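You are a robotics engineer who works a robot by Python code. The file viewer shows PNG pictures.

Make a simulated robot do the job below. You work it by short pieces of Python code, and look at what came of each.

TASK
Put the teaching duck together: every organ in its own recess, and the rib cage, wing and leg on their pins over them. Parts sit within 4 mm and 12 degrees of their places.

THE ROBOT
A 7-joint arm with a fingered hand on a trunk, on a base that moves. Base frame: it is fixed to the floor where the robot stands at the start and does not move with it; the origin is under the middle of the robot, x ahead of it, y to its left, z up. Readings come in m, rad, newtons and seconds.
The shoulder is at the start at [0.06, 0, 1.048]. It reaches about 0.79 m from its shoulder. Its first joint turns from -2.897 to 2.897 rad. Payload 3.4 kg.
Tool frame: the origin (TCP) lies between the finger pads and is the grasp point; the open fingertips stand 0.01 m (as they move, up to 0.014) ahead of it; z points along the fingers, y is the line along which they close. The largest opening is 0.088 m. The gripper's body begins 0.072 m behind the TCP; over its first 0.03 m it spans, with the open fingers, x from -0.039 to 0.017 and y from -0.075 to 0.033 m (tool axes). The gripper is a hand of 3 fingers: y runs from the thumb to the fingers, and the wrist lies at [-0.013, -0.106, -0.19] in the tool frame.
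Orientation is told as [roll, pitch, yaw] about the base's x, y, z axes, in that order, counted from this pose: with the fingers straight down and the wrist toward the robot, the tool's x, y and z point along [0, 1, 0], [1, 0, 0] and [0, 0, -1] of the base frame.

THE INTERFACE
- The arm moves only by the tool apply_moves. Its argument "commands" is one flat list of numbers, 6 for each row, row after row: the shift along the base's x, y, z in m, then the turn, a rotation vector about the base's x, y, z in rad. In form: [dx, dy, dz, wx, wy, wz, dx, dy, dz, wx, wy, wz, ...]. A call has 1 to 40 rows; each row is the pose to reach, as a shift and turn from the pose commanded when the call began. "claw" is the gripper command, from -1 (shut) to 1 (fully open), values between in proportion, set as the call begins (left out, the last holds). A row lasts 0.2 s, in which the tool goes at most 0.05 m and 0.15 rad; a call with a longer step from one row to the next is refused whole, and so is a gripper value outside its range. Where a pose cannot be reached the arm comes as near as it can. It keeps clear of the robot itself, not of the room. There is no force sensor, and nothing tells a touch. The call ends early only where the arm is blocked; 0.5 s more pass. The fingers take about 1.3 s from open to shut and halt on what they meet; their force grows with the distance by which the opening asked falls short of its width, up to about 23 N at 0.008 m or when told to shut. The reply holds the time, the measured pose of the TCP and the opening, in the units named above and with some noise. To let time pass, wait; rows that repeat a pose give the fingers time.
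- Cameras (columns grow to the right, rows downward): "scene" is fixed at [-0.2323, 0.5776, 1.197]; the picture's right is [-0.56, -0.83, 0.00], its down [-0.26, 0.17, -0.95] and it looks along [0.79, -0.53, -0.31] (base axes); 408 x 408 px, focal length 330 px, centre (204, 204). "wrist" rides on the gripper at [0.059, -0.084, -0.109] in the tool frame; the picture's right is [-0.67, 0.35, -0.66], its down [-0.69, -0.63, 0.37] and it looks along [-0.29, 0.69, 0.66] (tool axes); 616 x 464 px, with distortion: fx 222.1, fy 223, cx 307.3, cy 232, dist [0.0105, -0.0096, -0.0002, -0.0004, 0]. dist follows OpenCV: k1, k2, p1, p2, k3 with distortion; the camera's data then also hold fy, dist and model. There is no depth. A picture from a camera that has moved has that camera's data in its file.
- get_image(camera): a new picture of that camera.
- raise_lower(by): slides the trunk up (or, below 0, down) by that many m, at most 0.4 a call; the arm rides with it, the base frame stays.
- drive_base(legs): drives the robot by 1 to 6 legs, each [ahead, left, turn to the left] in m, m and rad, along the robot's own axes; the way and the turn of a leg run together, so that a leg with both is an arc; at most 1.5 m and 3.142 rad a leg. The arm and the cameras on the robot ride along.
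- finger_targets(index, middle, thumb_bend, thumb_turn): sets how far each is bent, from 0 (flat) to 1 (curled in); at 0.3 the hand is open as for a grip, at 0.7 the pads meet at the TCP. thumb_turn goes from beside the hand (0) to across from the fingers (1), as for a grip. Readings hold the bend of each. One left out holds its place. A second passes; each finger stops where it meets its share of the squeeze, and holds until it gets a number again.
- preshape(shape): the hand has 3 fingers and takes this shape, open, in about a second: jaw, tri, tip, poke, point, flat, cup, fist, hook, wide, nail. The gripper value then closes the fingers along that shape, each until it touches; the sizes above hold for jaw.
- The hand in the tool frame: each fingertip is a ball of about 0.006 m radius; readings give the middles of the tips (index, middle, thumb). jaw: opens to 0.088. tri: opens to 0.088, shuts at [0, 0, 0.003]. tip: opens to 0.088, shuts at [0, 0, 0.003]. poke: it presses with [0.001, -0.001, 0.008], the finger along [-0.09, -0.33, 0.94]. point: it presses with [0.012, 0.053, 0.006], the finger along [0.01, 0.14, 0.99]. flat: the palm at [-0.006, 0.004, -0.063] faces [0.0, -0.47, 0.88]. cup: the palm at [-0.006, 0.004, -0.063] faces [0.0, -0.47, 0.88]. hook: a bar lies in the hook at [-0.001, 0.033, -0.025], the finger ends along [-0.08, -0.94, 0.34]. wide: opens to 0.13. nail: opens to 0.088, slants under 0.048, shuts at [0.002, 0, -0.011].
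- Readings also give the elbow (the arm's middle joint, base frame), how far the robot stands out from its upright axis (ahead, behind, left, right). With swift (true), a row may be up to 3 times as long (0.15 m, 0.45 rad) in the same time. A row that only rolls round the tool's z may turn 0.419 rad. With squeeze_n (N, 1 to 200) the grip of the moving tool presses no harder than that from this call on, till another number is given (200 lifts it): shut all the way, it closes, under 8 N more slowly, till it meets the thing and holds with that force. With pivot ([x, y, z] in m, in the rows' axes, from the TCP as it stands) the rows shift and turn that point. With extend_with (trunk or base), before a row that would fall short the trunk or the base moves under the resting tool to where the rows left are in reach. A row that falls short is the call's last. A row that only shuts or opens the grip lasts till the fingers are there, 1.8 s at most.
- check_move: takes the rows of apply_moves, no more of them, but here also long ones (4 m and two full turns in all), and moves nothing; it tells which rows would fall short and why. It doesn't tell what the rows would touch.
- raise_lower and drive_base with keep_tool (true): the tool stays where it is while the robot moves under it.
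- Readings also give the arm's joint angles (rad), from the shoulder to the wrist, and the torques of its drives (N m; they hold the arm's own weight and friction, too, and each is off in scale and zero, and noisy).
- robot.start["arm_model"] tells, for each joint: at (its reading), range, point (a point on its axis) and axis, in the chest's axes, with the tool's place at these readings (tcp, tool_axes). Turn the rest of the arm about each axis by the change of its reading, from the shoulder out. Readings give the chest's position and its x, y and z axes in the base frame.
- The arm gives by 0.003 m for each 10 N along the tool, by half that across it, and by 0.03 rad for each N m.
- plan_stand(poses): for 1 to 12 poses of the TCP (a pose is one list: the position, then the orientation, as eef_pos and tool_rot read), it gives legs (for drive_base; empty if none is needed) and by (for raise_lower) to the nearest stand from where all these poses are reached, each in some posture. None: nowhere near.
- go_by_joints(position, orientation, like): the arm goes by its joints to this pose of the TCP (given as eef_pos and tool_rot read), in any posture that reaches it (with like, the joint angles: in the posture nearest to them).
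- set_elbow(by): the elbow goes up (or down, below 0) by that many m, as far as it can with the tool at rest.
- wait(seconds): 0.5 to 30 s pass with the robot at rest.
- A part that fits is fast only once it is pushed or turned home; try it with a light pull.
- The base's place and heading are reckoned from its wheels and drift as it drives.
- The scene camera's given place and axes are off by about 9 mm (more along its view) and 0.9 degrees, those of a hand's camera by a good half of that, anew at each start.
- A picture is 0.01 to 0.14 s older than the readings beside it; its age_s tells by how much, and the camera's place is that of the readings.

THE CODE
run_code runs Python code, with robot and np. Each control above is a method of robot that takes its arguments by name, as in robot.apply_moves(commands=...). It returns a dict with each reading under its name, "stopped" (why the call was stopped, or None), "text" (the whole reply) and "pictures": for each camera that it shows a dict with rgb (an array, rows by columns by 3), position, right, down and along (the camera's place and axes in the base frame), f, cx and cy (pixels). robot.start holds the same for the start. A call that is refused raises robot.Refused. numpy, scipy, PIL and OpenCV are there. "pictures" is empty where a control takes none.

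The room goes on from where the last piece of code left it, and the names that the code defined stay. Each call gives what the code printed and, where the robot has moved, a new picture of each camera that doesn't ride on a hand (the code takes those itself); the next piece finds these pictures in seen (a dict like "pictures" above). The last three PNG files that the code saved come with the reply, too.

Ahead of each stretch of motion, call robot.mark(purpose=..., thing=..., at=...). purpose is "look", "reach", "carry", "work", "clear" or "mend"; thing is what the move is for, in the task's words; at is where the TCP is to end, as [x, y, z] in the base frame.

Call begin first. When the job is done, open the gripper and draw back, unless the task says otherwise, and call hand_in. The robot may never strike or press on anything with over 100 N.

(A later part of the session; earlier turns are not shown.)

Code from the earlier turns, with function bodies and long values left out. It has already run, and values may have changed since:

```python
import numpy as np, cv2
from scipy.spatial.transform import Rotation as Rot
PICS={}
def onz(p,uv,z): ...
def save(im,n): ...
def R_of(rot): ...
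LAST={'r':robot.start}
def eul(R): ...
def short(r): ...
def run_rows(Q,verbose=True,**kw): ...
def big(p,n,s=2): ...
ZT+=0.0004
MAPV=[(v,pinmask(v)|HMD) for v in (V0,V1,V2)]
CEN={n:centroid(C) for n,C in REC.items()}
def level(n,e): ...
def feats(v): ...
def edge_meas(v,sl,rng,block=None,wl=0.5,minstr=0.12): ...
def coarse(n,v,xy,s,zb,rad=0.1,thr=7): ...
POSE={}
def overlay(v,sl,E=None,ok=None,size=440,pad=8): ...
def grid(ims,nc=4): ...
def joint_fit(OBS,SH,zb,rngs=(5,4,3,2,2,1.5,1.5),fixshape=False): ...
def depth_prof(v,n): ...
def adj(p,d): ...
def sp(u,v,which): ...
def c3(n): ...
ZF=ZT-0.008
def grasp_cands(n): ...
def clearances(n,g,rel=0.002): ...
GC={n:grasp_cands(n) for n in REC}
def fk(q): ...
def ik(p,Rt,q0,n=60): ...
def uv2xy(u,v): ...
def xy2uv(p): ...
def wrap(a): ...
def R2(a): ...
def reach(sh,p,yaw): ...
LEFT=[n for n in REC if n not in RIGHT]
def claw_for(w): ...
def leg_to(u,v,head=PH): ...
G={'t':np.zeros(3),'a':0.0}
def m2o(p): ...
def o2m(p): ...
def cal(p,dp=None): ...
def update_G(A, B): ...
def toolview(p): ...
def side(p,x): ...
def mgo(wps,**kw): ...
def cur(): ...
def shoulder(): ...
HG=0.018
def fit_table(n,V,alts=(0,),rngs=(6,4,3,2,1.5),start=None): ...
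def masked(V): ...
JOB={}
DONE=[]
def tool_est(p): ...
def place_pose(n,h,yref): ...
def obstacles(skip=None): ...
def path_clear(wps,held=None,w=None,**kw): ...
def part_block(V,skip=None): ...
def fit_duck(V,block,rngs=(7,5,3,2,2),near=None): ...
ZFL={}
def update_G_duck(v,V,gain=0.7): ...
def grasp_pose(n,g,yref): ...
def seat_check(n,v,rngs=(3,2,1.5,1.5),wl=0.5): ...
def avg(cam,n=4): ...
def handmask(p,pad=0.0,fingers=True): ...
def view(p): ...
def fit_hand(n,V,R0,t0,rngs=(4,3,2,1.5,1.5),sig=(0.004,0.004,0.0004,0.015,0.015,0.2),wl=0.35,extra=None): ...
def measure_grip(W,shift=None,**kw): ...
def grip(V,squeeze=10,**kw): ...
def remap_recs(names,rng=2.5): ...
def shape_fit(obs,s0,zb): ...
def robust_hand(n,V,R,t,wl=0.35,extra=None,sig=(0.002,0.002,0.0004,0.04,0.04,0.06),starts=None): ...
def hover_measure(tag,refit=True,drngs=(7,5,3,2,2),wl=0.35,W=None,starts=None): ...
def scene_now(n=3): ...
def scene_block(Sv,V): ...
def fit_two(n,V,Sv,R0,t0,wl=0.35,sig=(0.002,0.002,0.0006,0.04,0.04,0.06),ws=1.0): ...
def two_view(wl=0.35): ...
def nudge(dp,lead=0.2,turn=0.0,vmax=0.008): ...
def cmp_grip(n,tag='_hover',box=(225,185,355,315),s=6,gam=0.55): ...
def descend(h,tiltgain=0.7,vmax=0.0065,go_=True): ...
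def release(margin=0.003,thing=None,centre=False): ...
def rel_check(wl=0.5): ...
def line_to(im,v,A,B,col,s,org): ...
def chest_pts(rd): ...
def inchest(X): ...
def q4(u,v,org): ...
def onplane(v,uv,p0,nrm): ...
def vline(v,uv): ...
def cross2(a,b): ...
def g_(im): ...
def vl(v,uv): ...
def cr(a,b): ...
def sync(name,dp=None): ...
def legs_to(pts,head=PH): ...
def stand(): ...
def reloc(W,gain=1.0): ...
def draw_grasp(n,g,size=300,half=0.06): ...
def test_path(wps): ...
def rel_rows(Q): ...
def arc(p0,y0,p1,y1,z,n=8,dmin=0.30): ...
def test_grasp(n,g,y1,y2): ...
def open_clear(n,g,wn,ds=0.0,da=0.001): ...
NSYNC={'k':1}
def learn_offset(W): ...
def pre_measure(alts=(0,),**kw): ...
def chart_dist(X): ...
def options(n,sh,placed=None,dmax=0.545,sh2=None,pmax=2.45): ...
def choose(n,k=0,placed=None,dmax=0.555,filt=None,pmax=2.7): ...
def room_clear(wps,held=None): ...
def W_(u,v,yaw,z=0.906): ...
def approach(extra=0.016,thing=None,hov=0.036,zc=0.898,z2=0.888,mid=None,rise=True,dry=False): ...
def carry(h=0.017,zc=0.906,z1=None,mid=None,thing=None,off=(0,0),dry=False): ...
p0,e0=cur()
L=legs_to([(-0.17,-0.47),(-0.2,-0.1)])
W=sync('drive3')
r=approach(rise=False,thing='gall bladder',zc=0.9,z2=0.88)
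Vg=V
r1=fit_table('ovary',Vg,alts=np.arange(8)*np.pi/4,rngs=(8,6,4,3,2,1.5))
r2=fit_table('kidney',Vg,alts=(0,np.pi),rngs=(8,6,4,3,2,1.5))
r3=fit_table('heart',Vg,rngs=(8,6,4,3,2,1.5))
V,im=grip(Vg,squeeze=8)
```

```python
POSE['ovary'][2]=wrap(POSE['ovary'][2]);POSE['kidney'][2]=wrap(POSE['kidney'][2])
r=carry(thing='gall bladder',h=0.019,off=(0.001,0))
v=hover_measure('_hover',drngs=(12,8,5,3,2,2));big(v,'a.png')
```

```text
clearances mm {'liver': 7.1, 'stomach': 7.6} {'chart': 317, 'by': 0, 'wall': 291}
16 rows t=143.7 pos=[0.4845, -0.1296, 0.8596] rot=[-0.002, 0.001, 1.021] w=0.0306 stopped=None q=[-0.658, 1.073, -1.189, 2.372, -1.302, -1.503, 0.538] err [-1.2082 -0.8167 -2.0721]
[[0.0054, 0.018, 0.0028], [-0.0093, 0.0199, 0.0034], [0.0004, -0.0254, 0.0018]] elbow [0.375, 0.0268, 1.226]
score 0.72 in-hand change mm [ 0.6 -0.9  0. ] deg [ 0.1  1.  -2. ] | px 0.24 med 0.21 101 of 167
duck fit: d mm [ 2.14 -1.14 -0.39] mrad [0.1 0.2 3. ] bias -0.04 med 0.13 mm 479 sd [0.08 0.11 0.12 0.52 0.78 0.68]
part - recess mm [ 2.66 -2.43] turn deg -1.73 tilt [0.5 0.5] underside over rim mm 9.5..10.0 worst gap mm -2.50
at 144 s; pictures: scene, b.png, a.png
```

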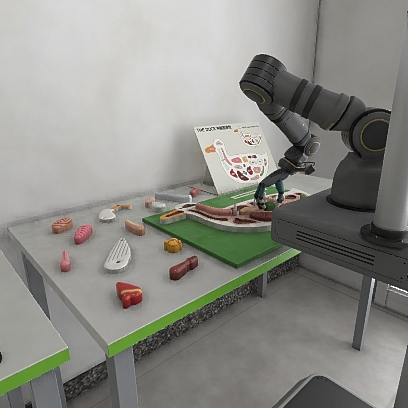

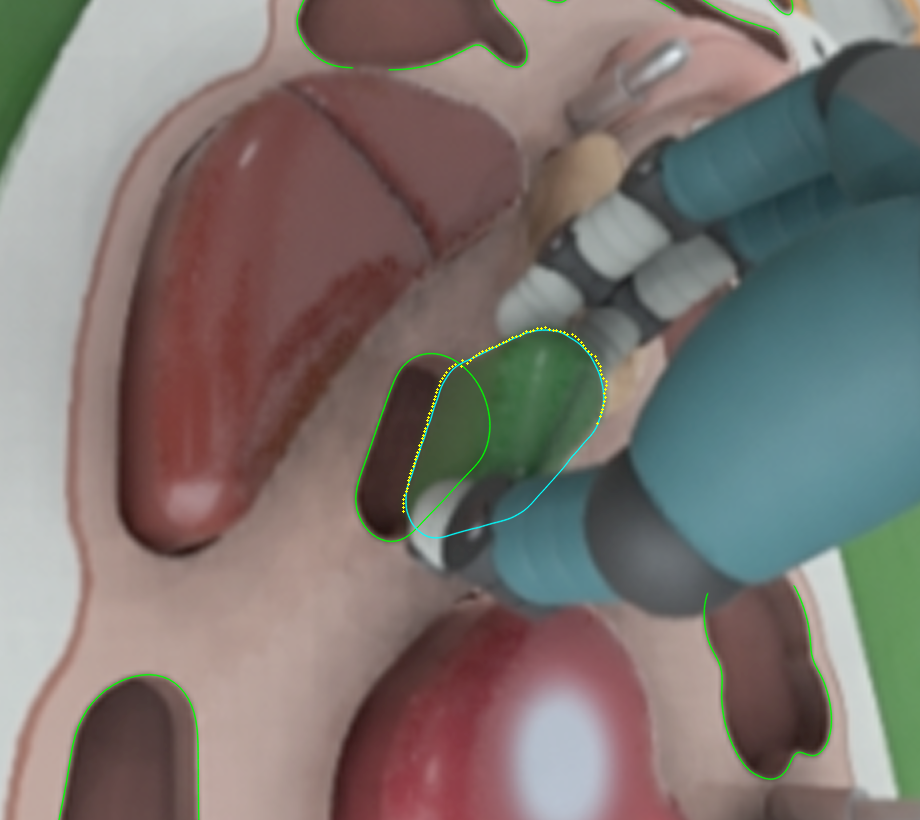

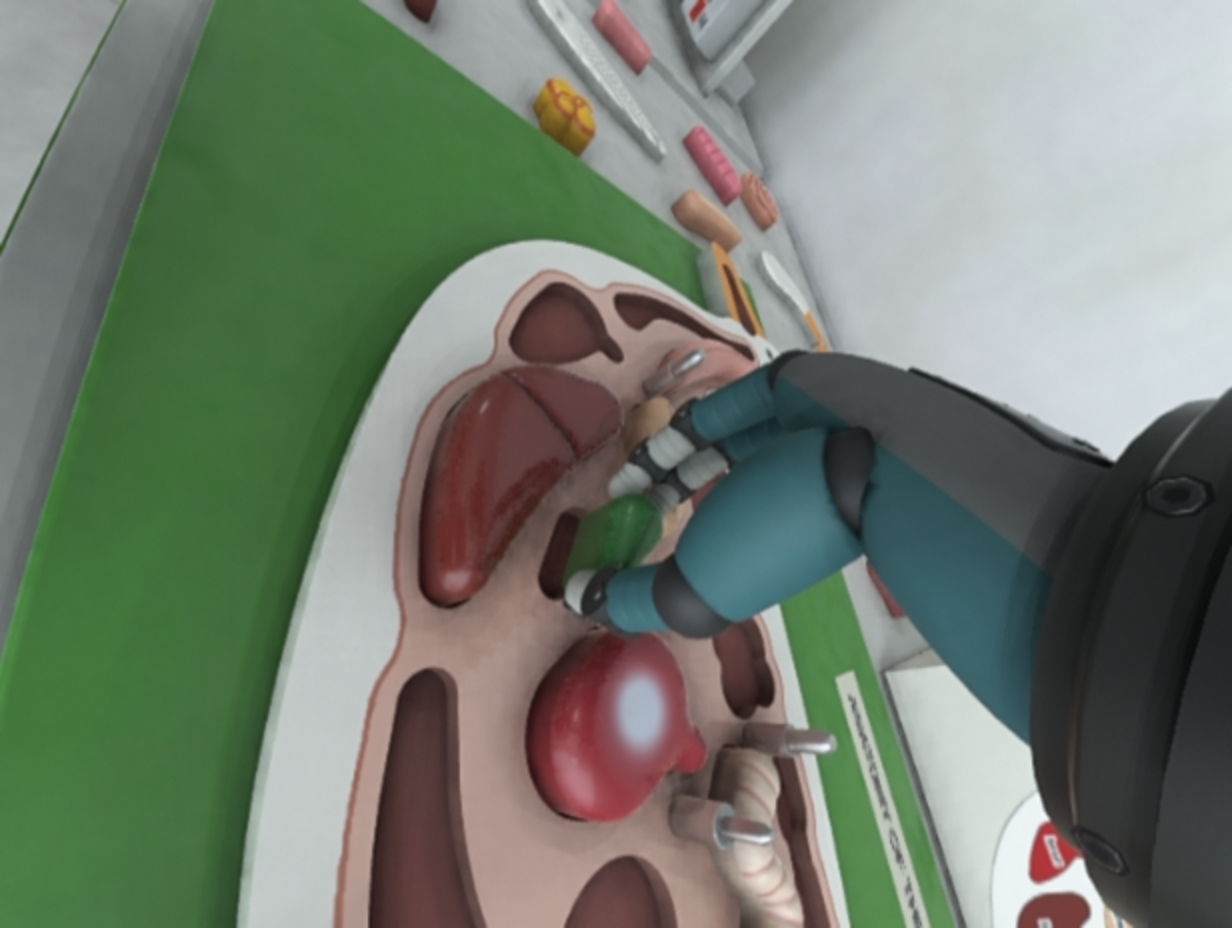

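```python
update_G_duck(JOB['v'],JOB['V'],0.8)
r=descend(0.0004,tiltgain=0.4,vmax=0.0055)
v=hover_measure('_seat',refit=False,drngs=(4,3,2,2))
```

```text
G [ 0.0044 -0.0011  0.0006] -0.0089
shift mm [ -2.8    2.3  -17.18] turn deg [ 0.18 -0.21  1.73]
5 rows t=145.3 pos=[0.4821, -0.1257, 0.8433] rot=[-0.004, -0.008, 1.045] w=0.0304 stopped=None q=[-0.623, 1.103, -1.121, 2.361, -1.262, -1.499, 0.482] err [-0.8299  0.7571 -1.1911]
[[0.0054, 0.018, 0.0028], [-0.0093, 0.0199, 0.0034], [0.0004, -0.0254, 0.0018]]
duck fit: d mm [-0.83  0.02  0.01] mrad [-0.   0.5  1. ] bias -0.04 med 0.12 mm 426 sd [0.08 0.12 0.11 0.53 0.75 0.78]
part - recess mm [0.13 1.35] turn deg -0.23 tilt [0.2 0.1] underside over rim mm -7.5..-7.3 worst gap mm -0.06
at 145 s; pictures: scene, b.png
```

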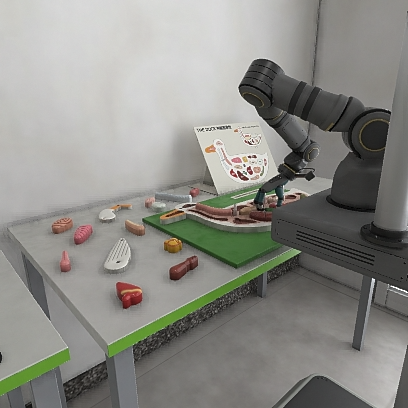

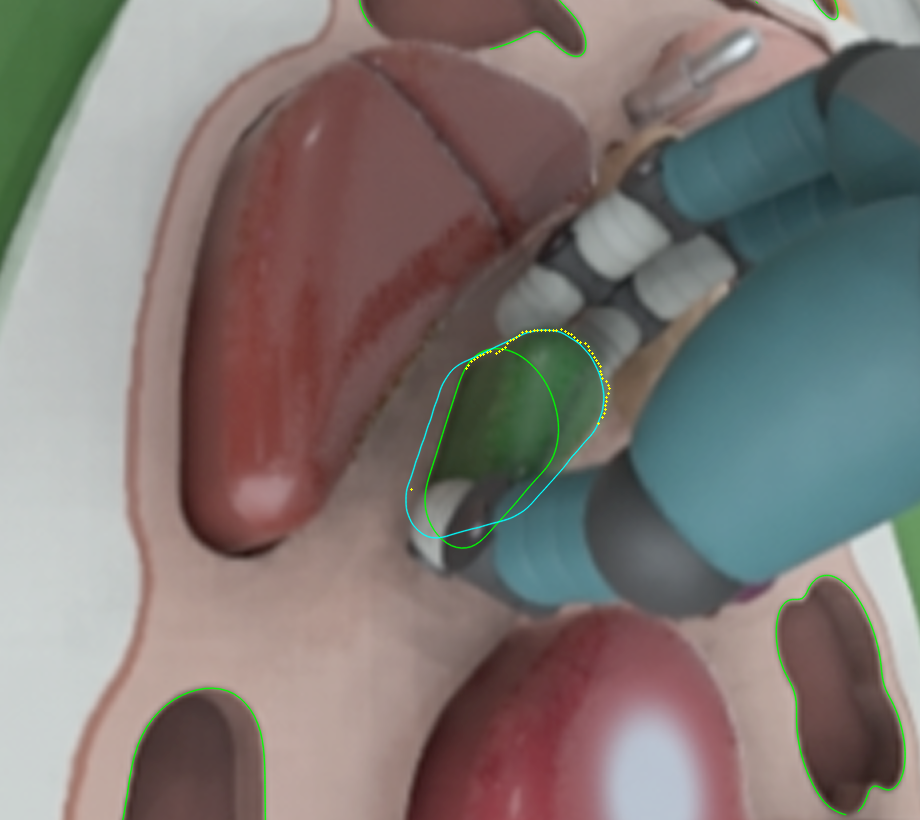

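```python
release(margin=0.002,thing='gall bladder');save(rel_check(0.3),'c.png')
def descend(h,tiltgain=0.5,vmax=0.0055,back=0.3,upd=0.5):
    """bring the held part over its place with its lowest point h over the floor; the sideways part is done first"""
    n=JOB['n'];v=JOB['v'];pt,Rt=v['T'];R,t=Rt@JOB['Rh'],Rt@JOB['th']+pt
    dev=np.clip((pt-cur()[0])*[1,1,0],-0.002,0.002)
    if upd: MAPV.append((JOB['v'],JOB['bl']));update_G_duck(JOB['v'],JOB['V'],upd)
    rv=Rot.from_matrix(R.T).as_rotvec();rv[:2]*=tiltgain
    Rd=Rot.from_rotvec(rv).as_matrix();R2_=Rd@R;C=level(n,0.0013)[0][0];low=(np.c_[C,0*C[:,0]]@R2_.T)[:,2].min()
    t2=np.r_[CEN[n],ZFL.get(n,ZF)+h-low];pt2=t2-Rd@Rt@JOB['th'];dp=pt2-pt+back*dev
    p0,e0=cur();e1=eul(Rd@R_of(e0));e1[2]=e0[2]+wrap(e1[2]-e0[2]);print('shift mm',(dp*1000).round(2),'turn deg',np.degrees(rv).round(2),'dev',(dev*1000).round(1))
    N=max(2,int(np.ceil(abs(dp[2])/vmax))+1);fz=np.r_[0.12,np.linspace(0.12,1,N)[1:]]
    Q=np.array([np.r_[m2o(p0+dp*[1,1,f]),e1+[0,0,G['a']]] for f in fz])
    r=run_rows(Q);print(r['fingertips']);return r
def show_options(ns,sh=None,k=3,dmax=0.557,pmax=2.8,placed=None):
    ims=[];sh=shoulder() if sh is None else sh
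    for n in ns:
        pick=[]
        for o in options(n,sh,DONE if placed is None else placed,dmax=dmax,pmax=pmax):
            if all(abs(wrap(o[1]['al']-p[1]['al']))>0.3 for p in pick): pick.append(o)
        for o in pick[:k]: ims.append(draw_grasp(n,o[1]));print(n,'cost %.1f al %.2f w %.3f yaws %.2f %.2f wrist %.3f %.3f clear %.4f'%(o[0],o[1]['al'],o[1]['w'],*o[2:]))
    if ims: save(grid(ims,5),'a.png')
show_options(['ovary','heart','kidney'],k=4)
```

```text
t=146.4 pos=[0.4826, -0.1259, 0.8433] rot=[-0.004, -0.008, 1.045] w=0.045 stopped=None q=[-0.62, 1.103, -1.121, 2.36, -1.262, -1.501, 0.48]
[[0.0048, 0.0279, 0.0031], [-0.0099, 0.0285, 0.0036], [0.0003, -0.0306, 0.0025]]
duck fit: d mm [-0.51  0.06 -0.61] mrad [-0.1  0.2  0.9] bias -0.03 med 0.10 mm 429 sd [0.08 0.12 0.11 0.52 0.74 0.77]
gall seat: mm [0.2 0.3 1.5] deg [-0.1  0.1 -0. ] 14
ovary cost 2.4 al 5.79 w 0.046 yaws 1.07 -0.49 wrist 0.356 0.298 clear 0.0048
ovary cost 2.5 al 5.38 w 0.041 yaws 0.65 -0.91 wrist 0.350 0.330 clear 0.0060
ovary cost 3.0 al 0.14 w 0.038 yaws 1.70 0.14 wrist 0.397 0.300 clear 0.0155
ovary cost 5.6 al 0.49 w 0.036 yaws 2.05 0.49 wrist 0.433 0.323 clear 0.0211
heart cost 5.2 al 5.52 w 0.035 yaws 1.74 -0.77 wrist 0.457 0.265 clear 0.0209
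kidney cost 4.8 al 0.07 w 0.015 yaws 3.51 0.07 wrist 0.503 0.344 clear 0.0347
kidney cost 5.3 al 3.28 w 0.015 yaws 0.44 -3.00 wrist 0.325 0.529 clear 0.0267
at 146 s; pictures: scene, c.png, a.png
```

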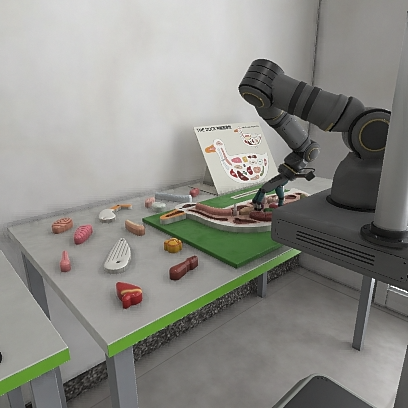

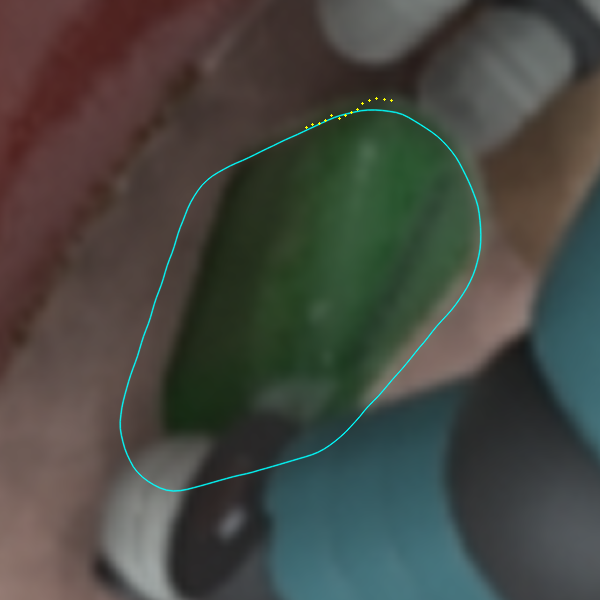

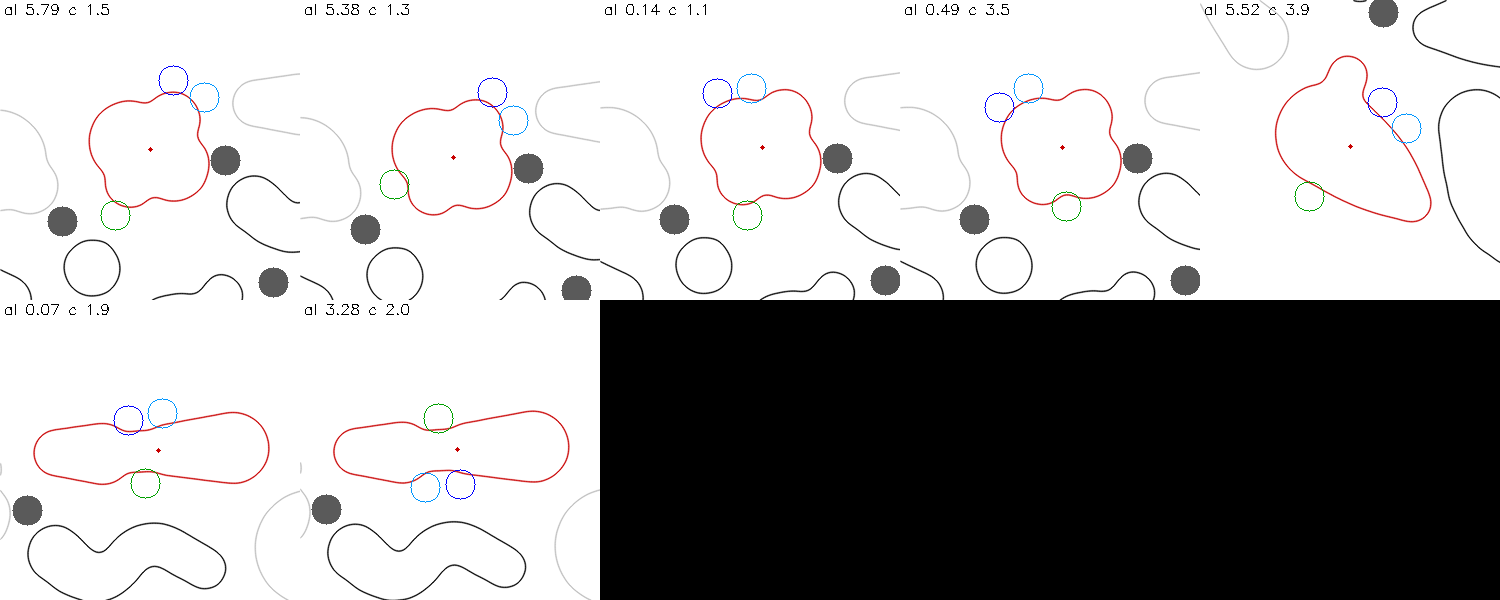

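```python
print('board left edge v',[xy2uv(onz(Vg,uv,0.815)).round(4).tolist() for uv in((186,25),(205,200),(232,400))])
print('beak',xy2uv(onz(Vg,(224,455),ZT)))
choose('ovary',filt=lambda o:abs(o[1]['al']-0.49)<0.1);g=JOB['g'];print(open_clear('ovary',g,g['w']+0.016))
p,yw=grasp_pose('ovary',g,JOB['y1']);print('thumb',xy2uv(p[:2]-0.033*np.array([np.cos(yw),np.sin(yw)])))
r=approach()
V,im=pre_measure(alts=(0,np.pi));save(im,'b.png')
```

```text
board left edge v [[0.0295, 0.144], [0.2178, 0.1413], [0.3436, 0.1424]]
beak [0.3573 0.1284]
ovary al 0.49 s 0.010 |c| 0.010 w 0.036 cost 3.5 dif -0.0013 yaws 2.05 0.49 wrist 0.43 0.32 clear 0.0211 [ 0.46 -0.23  0.1 ] {'pin': 0.0211}
[8.9 8.  5.3]
thumb [0.2152 0.1577]
clearances mm {'liver': 2.6, 'stomach': 4.3, 'gall': 0.1} {'chart': 319, 'by': 0, 'wall': 400}
11 rows t=150.1 pos=[0.4856, 0.2094, 0.8544] rot=[0.002, 0.005, 2.038] w=0.0507 stopped=None q=[-1.208, 1.164, -1.005, 1.667, -1.449, -1.417, 0.82] err [-1.4686 -0.6807 -0.6022]
elbow [0.2721, 0.1138, 1.1961] chest z 1.109
aim offset mm [-1.   0.5 -1.1]
ovary fit [(np.float64(0.22), [0.493, 0.2168, 1.553]), (np.float64(0.68), [0.492, 0.2157, 4.7226])] moved mm [ 1.9 -0.4 -7.5]
at 150 s; pictures: scene, a.png, b.png
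```

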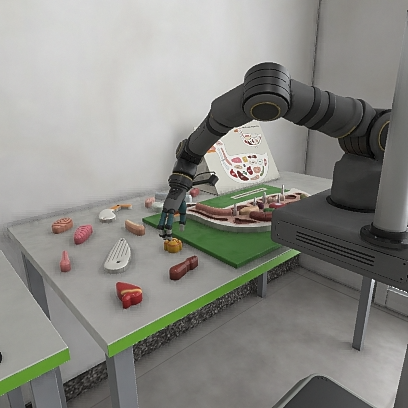

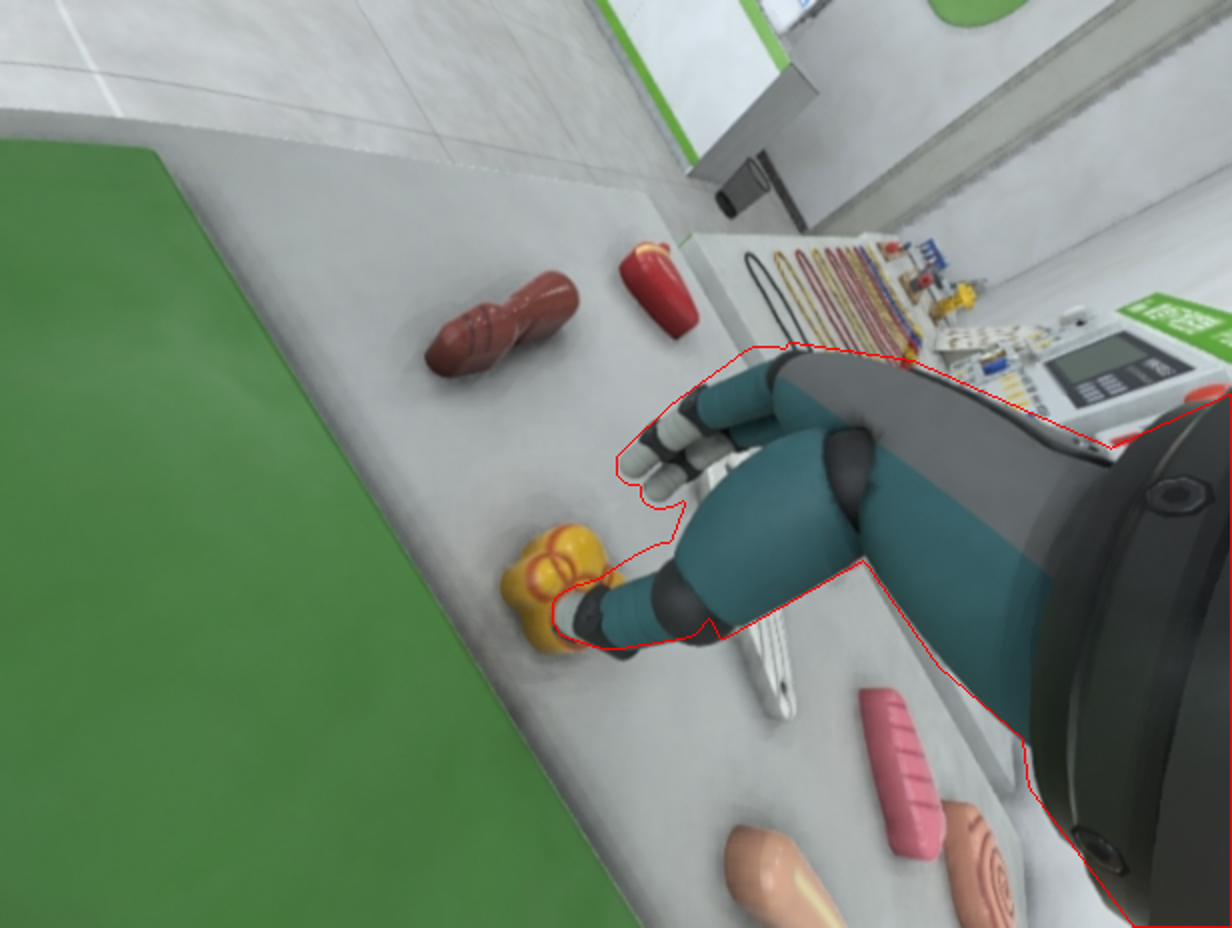

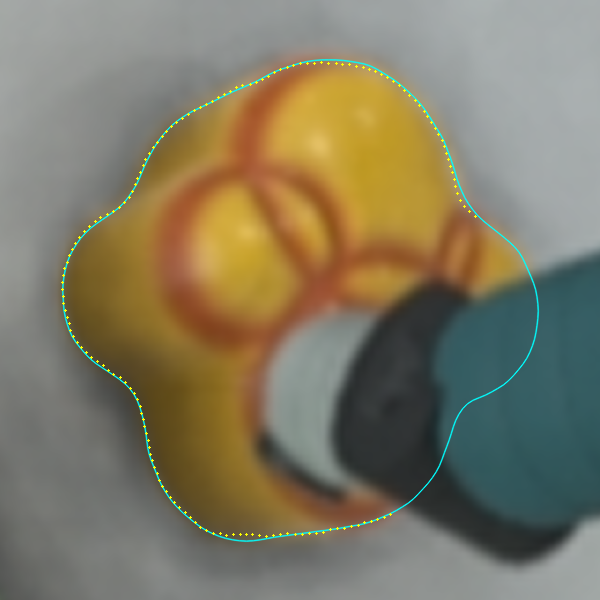

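```python
V,im=grip(V,squeeze=9);save(im,'c.png')
r=carry(off=(0.0,0.0025))
v=hover_measure('_hover')
```

```text
3 rows t=151.3 pos=[0.4891, 0.2113, 0.8174] rot=[0.002, 0.005, 2.037] w=0.0507 stopped=None q=[-1.168, 1.264, -0.958, 1.613, -1.379, -1.393, 0.784] err [-0.0769  1.6383 -1.8621]
t=152.7 pos=[0.489, 0.2115, 0.8175] rot=[0.002, 0.005, 2.037] w=0.0329 stopped=None q=[-1.168, 1.262, -0.958, 1.613, -1.379, -1.393, 0.784] [[0.0049, 0.0204, 0.0031], [-0.0092, 0.0221, 0.0033], [0.0, -0.023, 0.0018]] expected w 0.0361
in hand: d mm [ 0.43  0.16 -0.12] deg [-0.15  0.01 -0.11] grow px 0.05 med 0.14 150 of 238
part origin in tool mm [-9.7 -3.3 17.8]
clearances mm {'pins': 4.7} {'chart': 197, 'by': 0, 'wall': 396}
17 rows t=156.7 pos=[0.5809, -0.1558, 0.859] rot=[0.002, -0.004, 0.487] w=0.0304 stopped=None q=[-0.628, 1.127, -1.164, 2.173, -1.07, -1.232, 1.077] err [-2.4982  1.0292 -1.2699]
[[0.0055, 0.019, 0.0028], [-0.0102, 0.0221, 0.003], [0.0005, -0.0229, 0.0019]] elbow [0.3832, 0.0252, 1.2104]
score 0.63 in-hand change mm [-1.  -0.7  0.1] deg [ 0.4  1.1 -0.8] | px 0.32 med 0.16 155 of 239
duck fit: d mm [ 0.39 -1.34 -0.65] mrad [-0.9  1.3  1.5] bias -0.04 med 0.09 mm 542 sd [0.08 0.12 0.08 0.57 0.79 0.58]
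part - recess mm [-1.05  0.82] turn deg -0.65 tilt [ 0.9 -0.6] underside over rim mm 7.7..8.6 worst gap mm -0.08
at 157 s; pictures: scene, c.png, b.png
```

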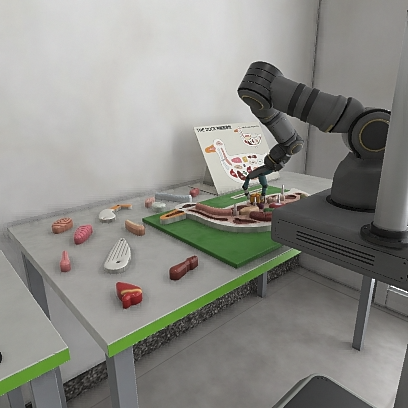

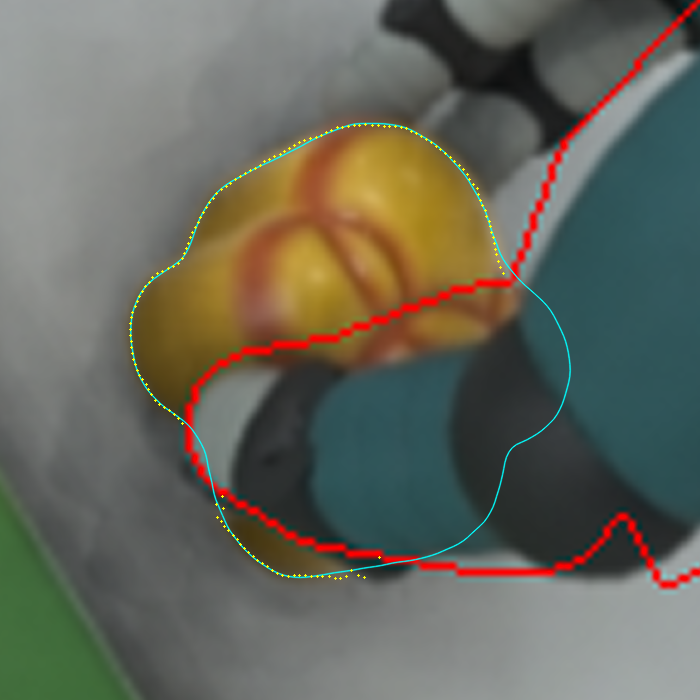

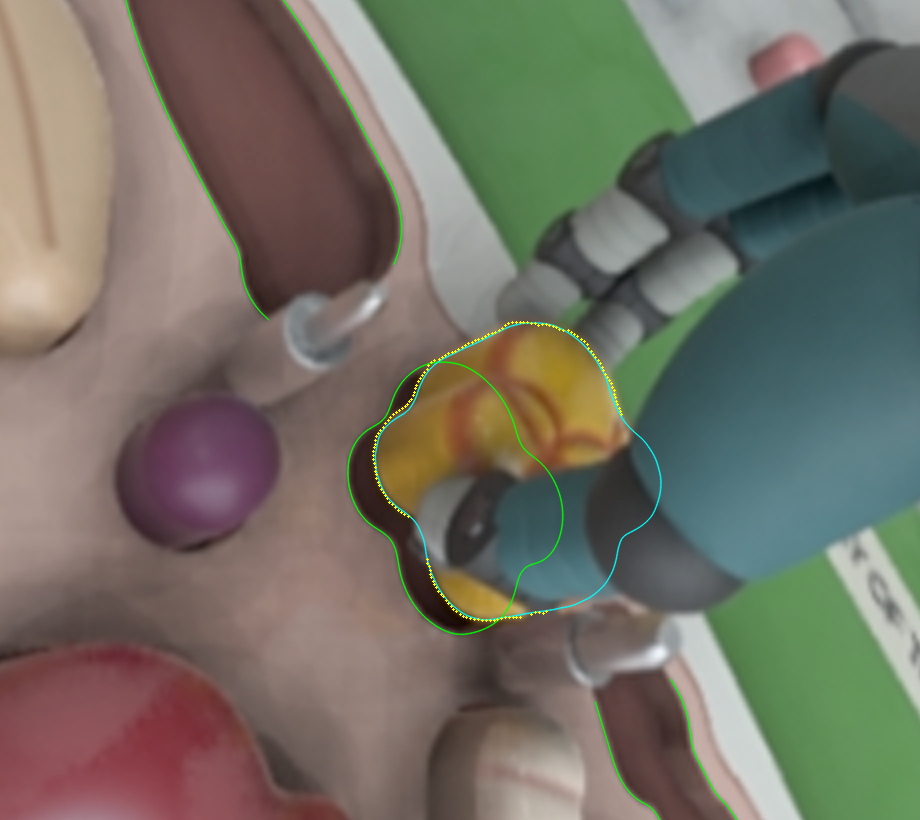

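```python
r=descend(0.0005)
v=hover_measure('_seat',refit=False,drngs=(4,3,2,2))
```

```text
G [ 0.0044 -0.      0.0008] -0.0096
shift mm [  0.75  -1.06 -15.45] turn deg [-0.29 -0.45  0.65] dev [-0.1 -1.  -0. ]
4 rows t=157.9 pos=[0.5836, -0.1585, 0.8436] rot=[-0.006, -0.01, 0.498] w=0.0304 stopped=None q=[-0.6, 1.155, -1.119, 2.157, -1.023, -1.225, 1.035] err [-0.5402 -0.6064 -1.2172]
[[0.0055, 0.019, 0.0028], [-0.0092, 0.0222, 0.0031], [-0.0001, -0.0242, 0.0018]]
duck fit: d mm [ 0.21 -0.05  0.74] mrad [-1.   0.6  0.9] bias -0.05 med 0.09 mm 447 sd [0.09 0.16 0.08 0.59 0.82 0.67]
part - recess mm [ 0.12 -0.19] turn deg -0.14 tilt [ 0.5 -0.3] underside over rim mm -7.0..-6.5 worst gap mm 1.05
at 158 s; pictures: scene, b.png
```

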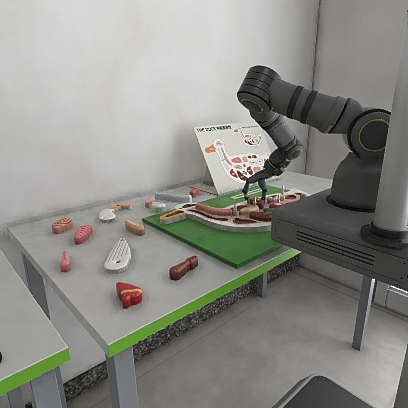

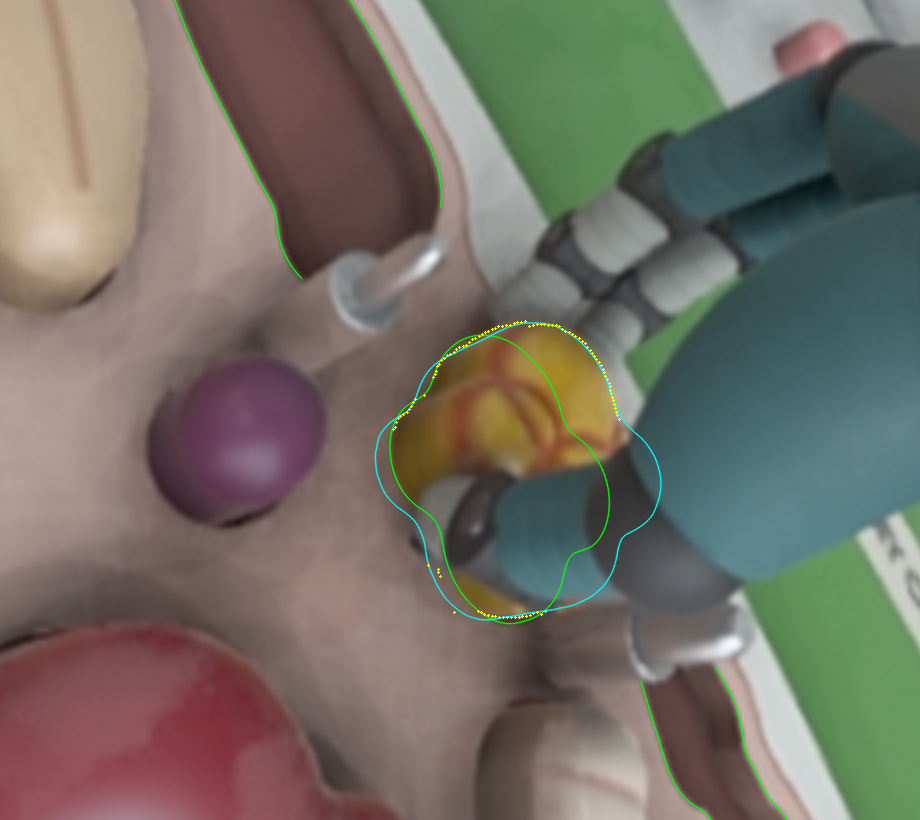

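```python
release(margin=0.007);save(rel_check(0.3),'c.png')
Vo=view(PICS['ovary_pre']);fit_table('heart',Vo);fit_table('kidney',Vo)
sh=shoulder();ims=[];seen_=[]
for g in sorted(GC['heart'],key=lambda g:g['cost']):
    if any(abs(wrap(g['al']-a))<0.1 and np.linalg.norm(g['c']-c)<0.004 for a,c in seen_): continue
    seen_.append((g['al'],g['c']));th=POSE['heart'][2]
    d1,p1,_=reach(sh,POSE['heart'][:2]+R2(th)@g['c'],g['al']+th);d2,p2,_=reach(sh,CEN['heart']+g['c'],g['al'])
    print(np.round([g['al'],g['s'],g['cost'],g['w'],d1,p1,d2,p2],3),np.round(g['ns'],2),{m:round(float(d),4) for m,d in g['cl'].items()});ims.append(draw_grasp('heart',g))
    if len(ims)==10: break
save(grid(ims,5),'a.png')
```

```text
t=159.3 pos=[0.5835, -0.1584, 0.8438] rot=[-0.006, -0.01, 0.498] w=0.054 stopped=None q=[-0.602, 1.155, -1.119, 2.159, -1.025, -1.225, 1.035]
[[0.005, 0.033, 0.0046], [-0.0096, 0.0335, 0.0042], [0.0001, -0.0337, 0.0027]]
duck fit: d mm [ 0.17 -0.01  0.79] mrad [-0.9  0.6  1.1] bias -0.05 med 0.09 mm 447 sd [0.09 0.16 0.08 0.59 0.82 0.67]
ovary seat: mm [-0.1 -0.1 -0.7] deg [ 1.   0.  -0.3] 51
heart fit [(np.float64(0.3), [0.344, 0.4005, 2.5265])] moved mm [ 1.3 -1.6 20.3]
kidney fit [(np.float64(0.28), [0.3718, 0.2533, -2.8429])] moved mm [ 1.6 -1.5 -0.3]
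[0.977 0.004 0.936 0.068 0.622 2.244 0.239 0.644] [ 0.32 -0.26 -0.07] {'trachea': 0.0036, 'liver': 0.0012, 'pin': 0.0361}
[ 2.304 -0.008  1.064  0.037  0.63  -2.736  0.38   1.951] [ 0.28 -0.26 -0.04] {'pin': 0.0186}
[ 0.698 -0.006  1.328  0.067  0.608  1.957  0.221  0.389] [-0.21  0.22 -0.12] {'trachea': 0.0036, 'liver': 0.004, 'pin': 0.0163}
[ 2.513 -0.002  1.881  0.036  0.622 -2.517  0.39   2.172] [ 0.12 -0.02  0.13] {'pin': 0.0193}
[ 2.374 -0.004  2.608  0.036  0.628 -2.66   0.382  2.027] [ 0.26 -0.1   0.  ] {'pin': 0.0202}
[ 4.049  0.     2.918  0.067  0.48  -0.974  0.395 -2.561] [ 0.67 -0.57  0.08] {'trachea': 0.0045, 'liver': -0.0028, 'pin': 0.0386}
[ 2.164 -0.008  3.126  0.037  0.635 -2.877  0.369  1.811] [ 0.27 -0.31 -0.2 ] {'pin': 0.0209}
[ 5.585  0.     3.215  0.035  0.462  0.558  0.258 -1.037] [-0.08 -0.15 -0.18] {'pin': 0.0185}
[ 2.583  0.004  3.321  0.034  0.62  -2.438  0.39   2.253] [0.12 0.05 0.22] {'pin': 0.0226}
[ 0.489 -0.01   3.567  0.067  0.592  1.746  0.209  0.189] [ 0.61 -0.57  0.11] {'pin': 0.0047}
at 159 s; pictures: scene, c.png, a.png
```

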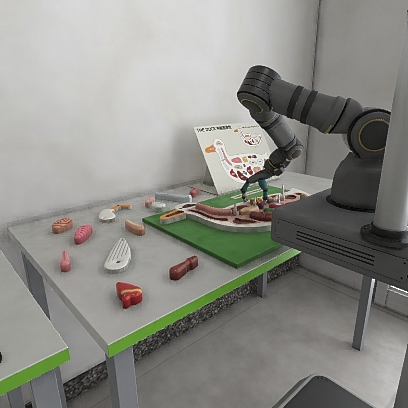

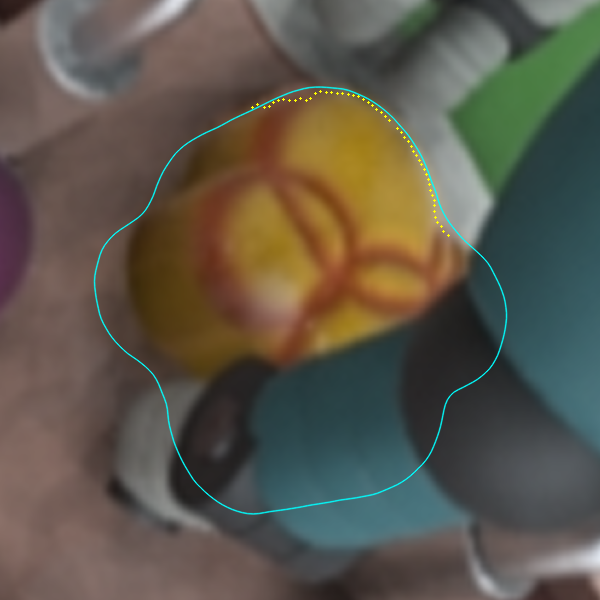

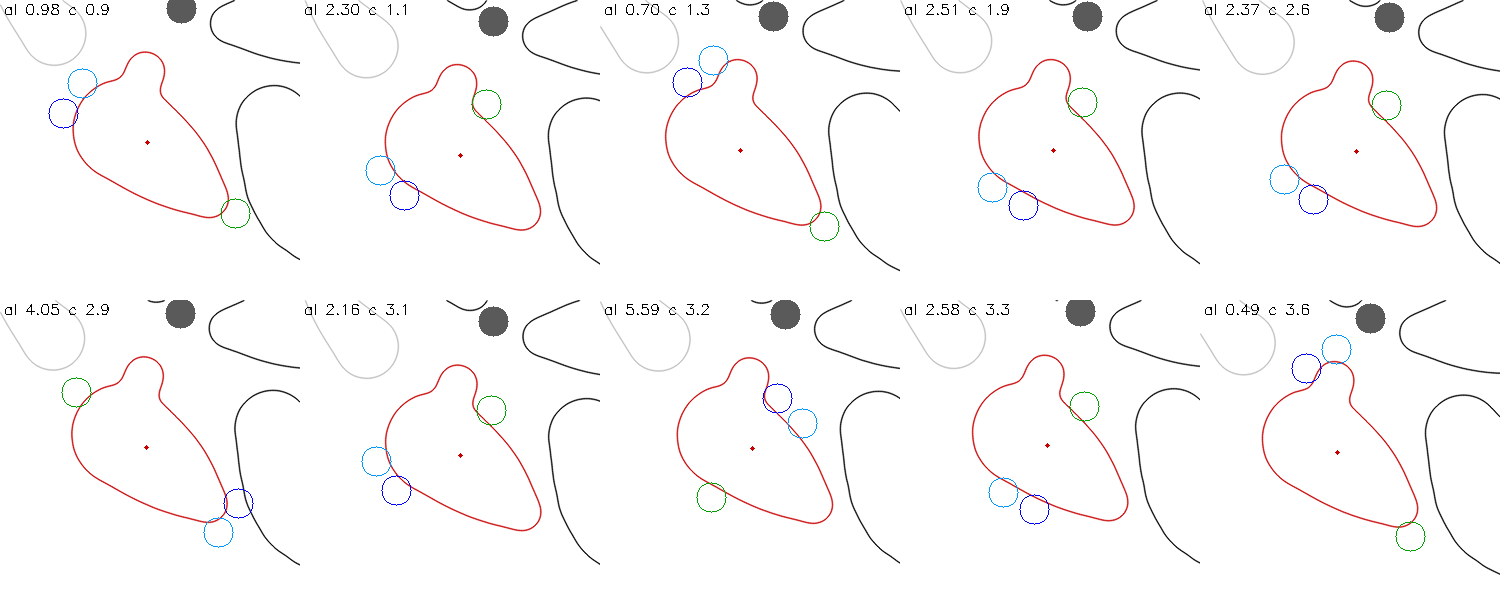

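```python
g=dict(min([g for g in GC['heart'] if abs(g['al']-5.585)<0.01],key=lambda g:g['cost']));g['c']=g['c']-0.001*np.array([-g['a'][1],g['a'][0]])
JOB.clear();JOB.update(n='heart',g=g,y1=1.83,y2=-0.70);print(open_clear('heart',g,0.054))
p,yw=grasp_pose('heart',g,1.83);q=np.r_[CEN['heart']+g['c'],ZF+HG];p0,e0=cur()
c=test_path([(p0+[0,0,0.055],e0),(p+[0,0,0.07],[0,0,yw]),(p,[0,0,yw]),(p+[0,0,0.075],[0,0,yw])]+arc(p,yw,q,-0.7,0.906)+[(q+[0,0,0.065],[0,0,-0.7]),(q,[0,0,-0.7])]);print(c)
assert c.startswith('every')
r=approach()
V,im=pre_measure();save(im,'b.png')
```

```text
[ 6.2 11.2  8.5]
every row is in reach
fingertips at the last pose, as now bent (base frame): [[0.507, -0.037, 0.839], [0.497, -0.048, 0.839], [0.453, 0.003, 0.84]]
clearances mm {'ovary': 4.2} {'chart': 195, 'by': 0, 'wall': 395}
20 rows t=164.1 pos=[0.3519, 0.3958, 0.854] rot=[-0.005, 0.0, 1.818] w=0.0542 stopped=None q=[-1.625, 1.183, -0.946, 1.496, -1.311, -0.983, 1.426] err [-1.5319 -0.6212 -1.1963]
elbow [0.1693, 0.132, 1.1908] chest z 1.1101
aim offset mm [-1.  -0.6 -1. ]
heart fit [(np.float64(0.32), [0.3453, 0.3981, 2.5458])] moved mm [ 1.3 -2.4 19.3]
at 164 s; pictures: scene, a.png, b.png
```

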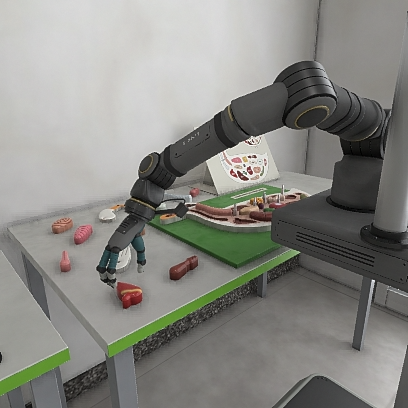

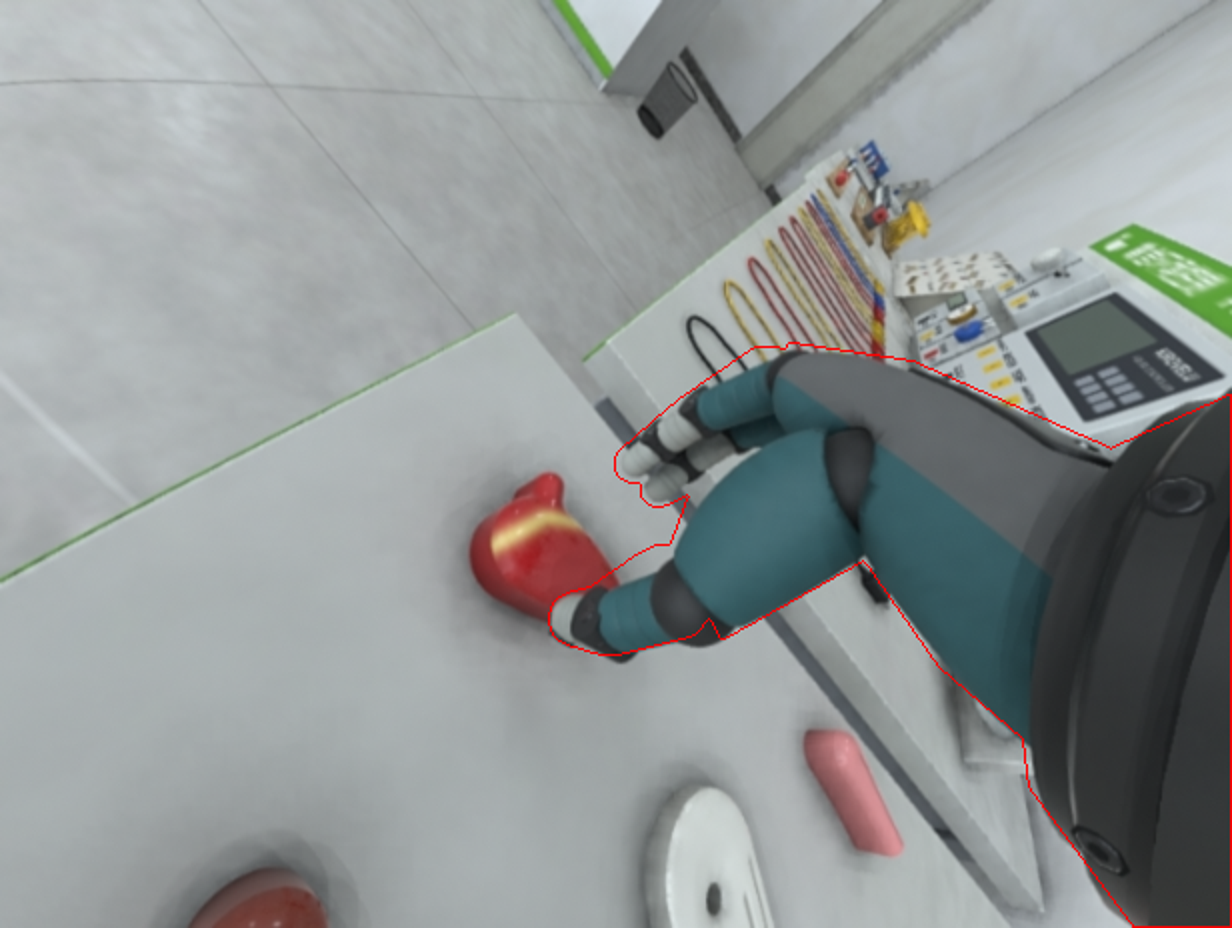

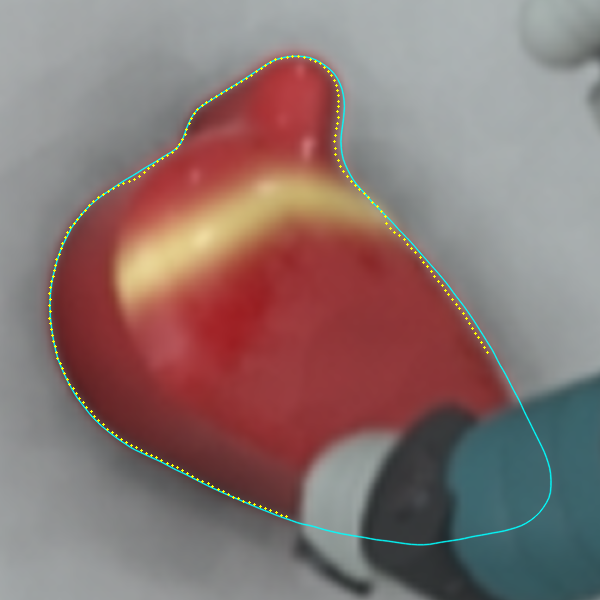

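```python
V,im=grip(V,squeeze=9);save(im,'c.png')
r=carry(off=(-0.0005,0.001))
v=hover_measure('_hover')
```

```text
3 rows t=165.2 pos=[0.3535, 0.3949, 0.8176] rot=[0.001, -0.004, 1.836] w=0.0542 stopped=None q=[-1.571, 1.255, -0.883, 1.449, -1.253, -0.965, 1.354] err [-1.4825  0.7326 -1.8685]
t=166.8 pos=[0.3535, 0.3949, 0.8178] rot=[0.001, -0.004, 1.836] w=0.0294 stopped=None q=[-1.571, 1.255, -0.883, 1.45, -1.253, -0.965, 1.354] [[0.0049, 0.0198, 0.0029], [-0.0107, 0.0186, 0.0031], [0.0003, -0.0232, 0.0025]] expected w 0.0349
in hand: d mm [-0.55 -1.34 -0.49] deg [-0.59 -0.24 -1.96] grow px -0.32 med 0.13 188 of 300
part origin in tool mm [ 2.4 -1.2 17.2]
clearances mm {'liver': 8.7} {'chart': 321, 'by': 0, 'wall': 475}
24 rows t=172.6 pos=[0.4802, -0.0226, 0.8598] rot=[-0.003, -0.002, -0.675] w=0.0293 stopped=None q=[-1.461, 0.651, -0.93, 2.452, -0.627, 0.234, 2.075] err [-1.0027 -0.9801 -0.0706]
[[0.0049, 0.0198, 0.0029], [-0.0095, 0.0179, 0.0028], [0.0002, -0.0232, 0.0013]] elbow [0.2116, 0.0545, 1.3053]
score 0.80 in-hand change mm [0.7 0.5 0.1] deg [-0.3  0.2 -1.3] | px 0.19 med 0.19 178 of 301
duck fit: d mm [-1.19 -1.3   0.39] mrad [0.4 0.2 1. ] bias -0.03 med 0.07 mm 433 sd [0.12 0.1  0.14 0.77 0.8  0.7 ]
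part - recess mm [-1.43 -0.64] turn deg -1.23 tilt [ 1. -0.] underside over rim mm 9.2..10.3 worst gap mm -0.66
at 173 s; pictures: scene, c.png, b.png
```

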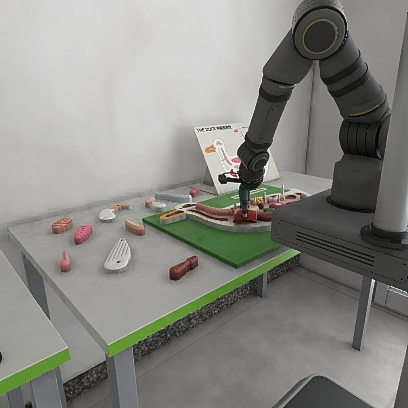

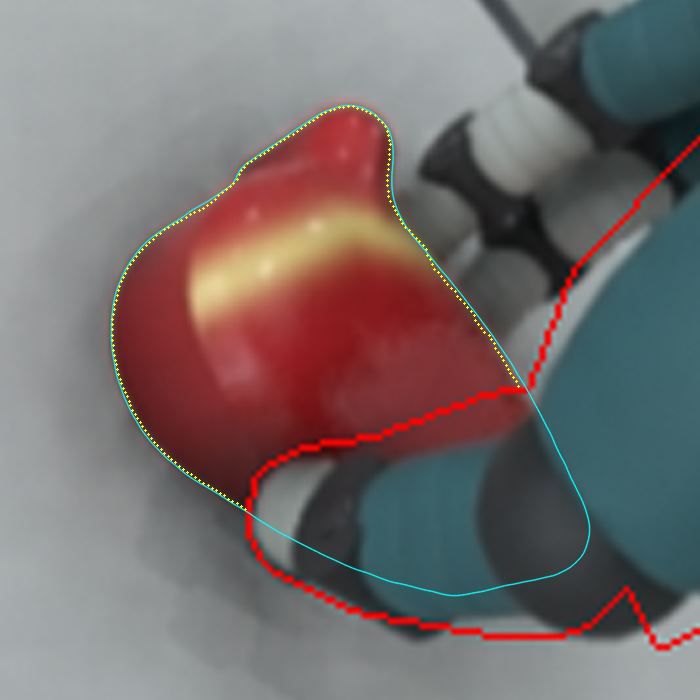

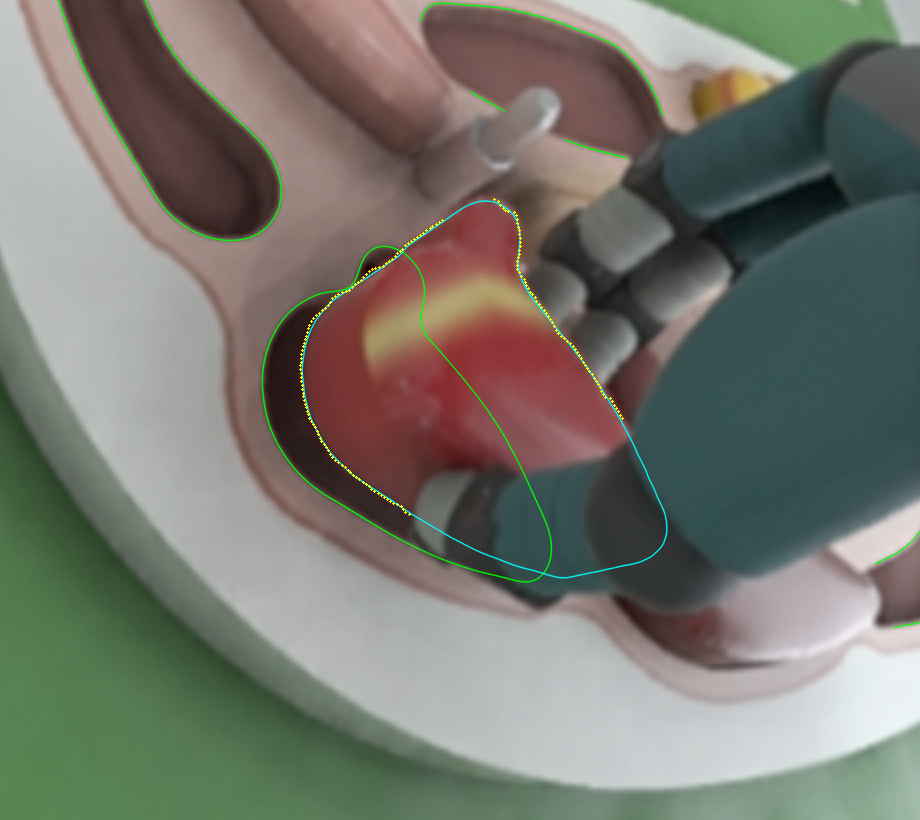

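```python
r=descend(0.001)
v=hover_measure('_seat',refit=False,drngs=(4,3,2,2))
```

```text
G [0.005  0.0009 0.0007] -0.0101
shift mm [  0.85   0.01 -16.51] turn deg [-0.   -0.5   1.23] dev [-1.6 -2.   0. ]
5 rows t=174.0 pos=[0.4808, -0.0213, 0.8441] rot=[0.005, -0.014, -0.658] w=0.0293 stopped=None q=[-1.457, 0.754, -0.902, 2.442, -0.607, 0.154, 2.114] err [-1.2562  0.3189  0.7377]
[[0.0049, 0.0198, 0.0029], [-0.0095, 0.0179, 0.0028], [0.0002, -0.0232, 0.0013]]
duck fit: d mm [ 0.23 -1.01 -0.35] mrad [0.2 1.  1. ] bias -0.04 med 0.07 mm 366 sd [0.14 0.12 0.14 0.8  0.81 0.88]
part - recess mm [0.36 0.42] turn deg -0.19 tilt [ 0.3 -0. ] underside over rim mm -7.3..-7.1 worst gap mm 0.74
at 174 s; pictures: scene, b.png
```

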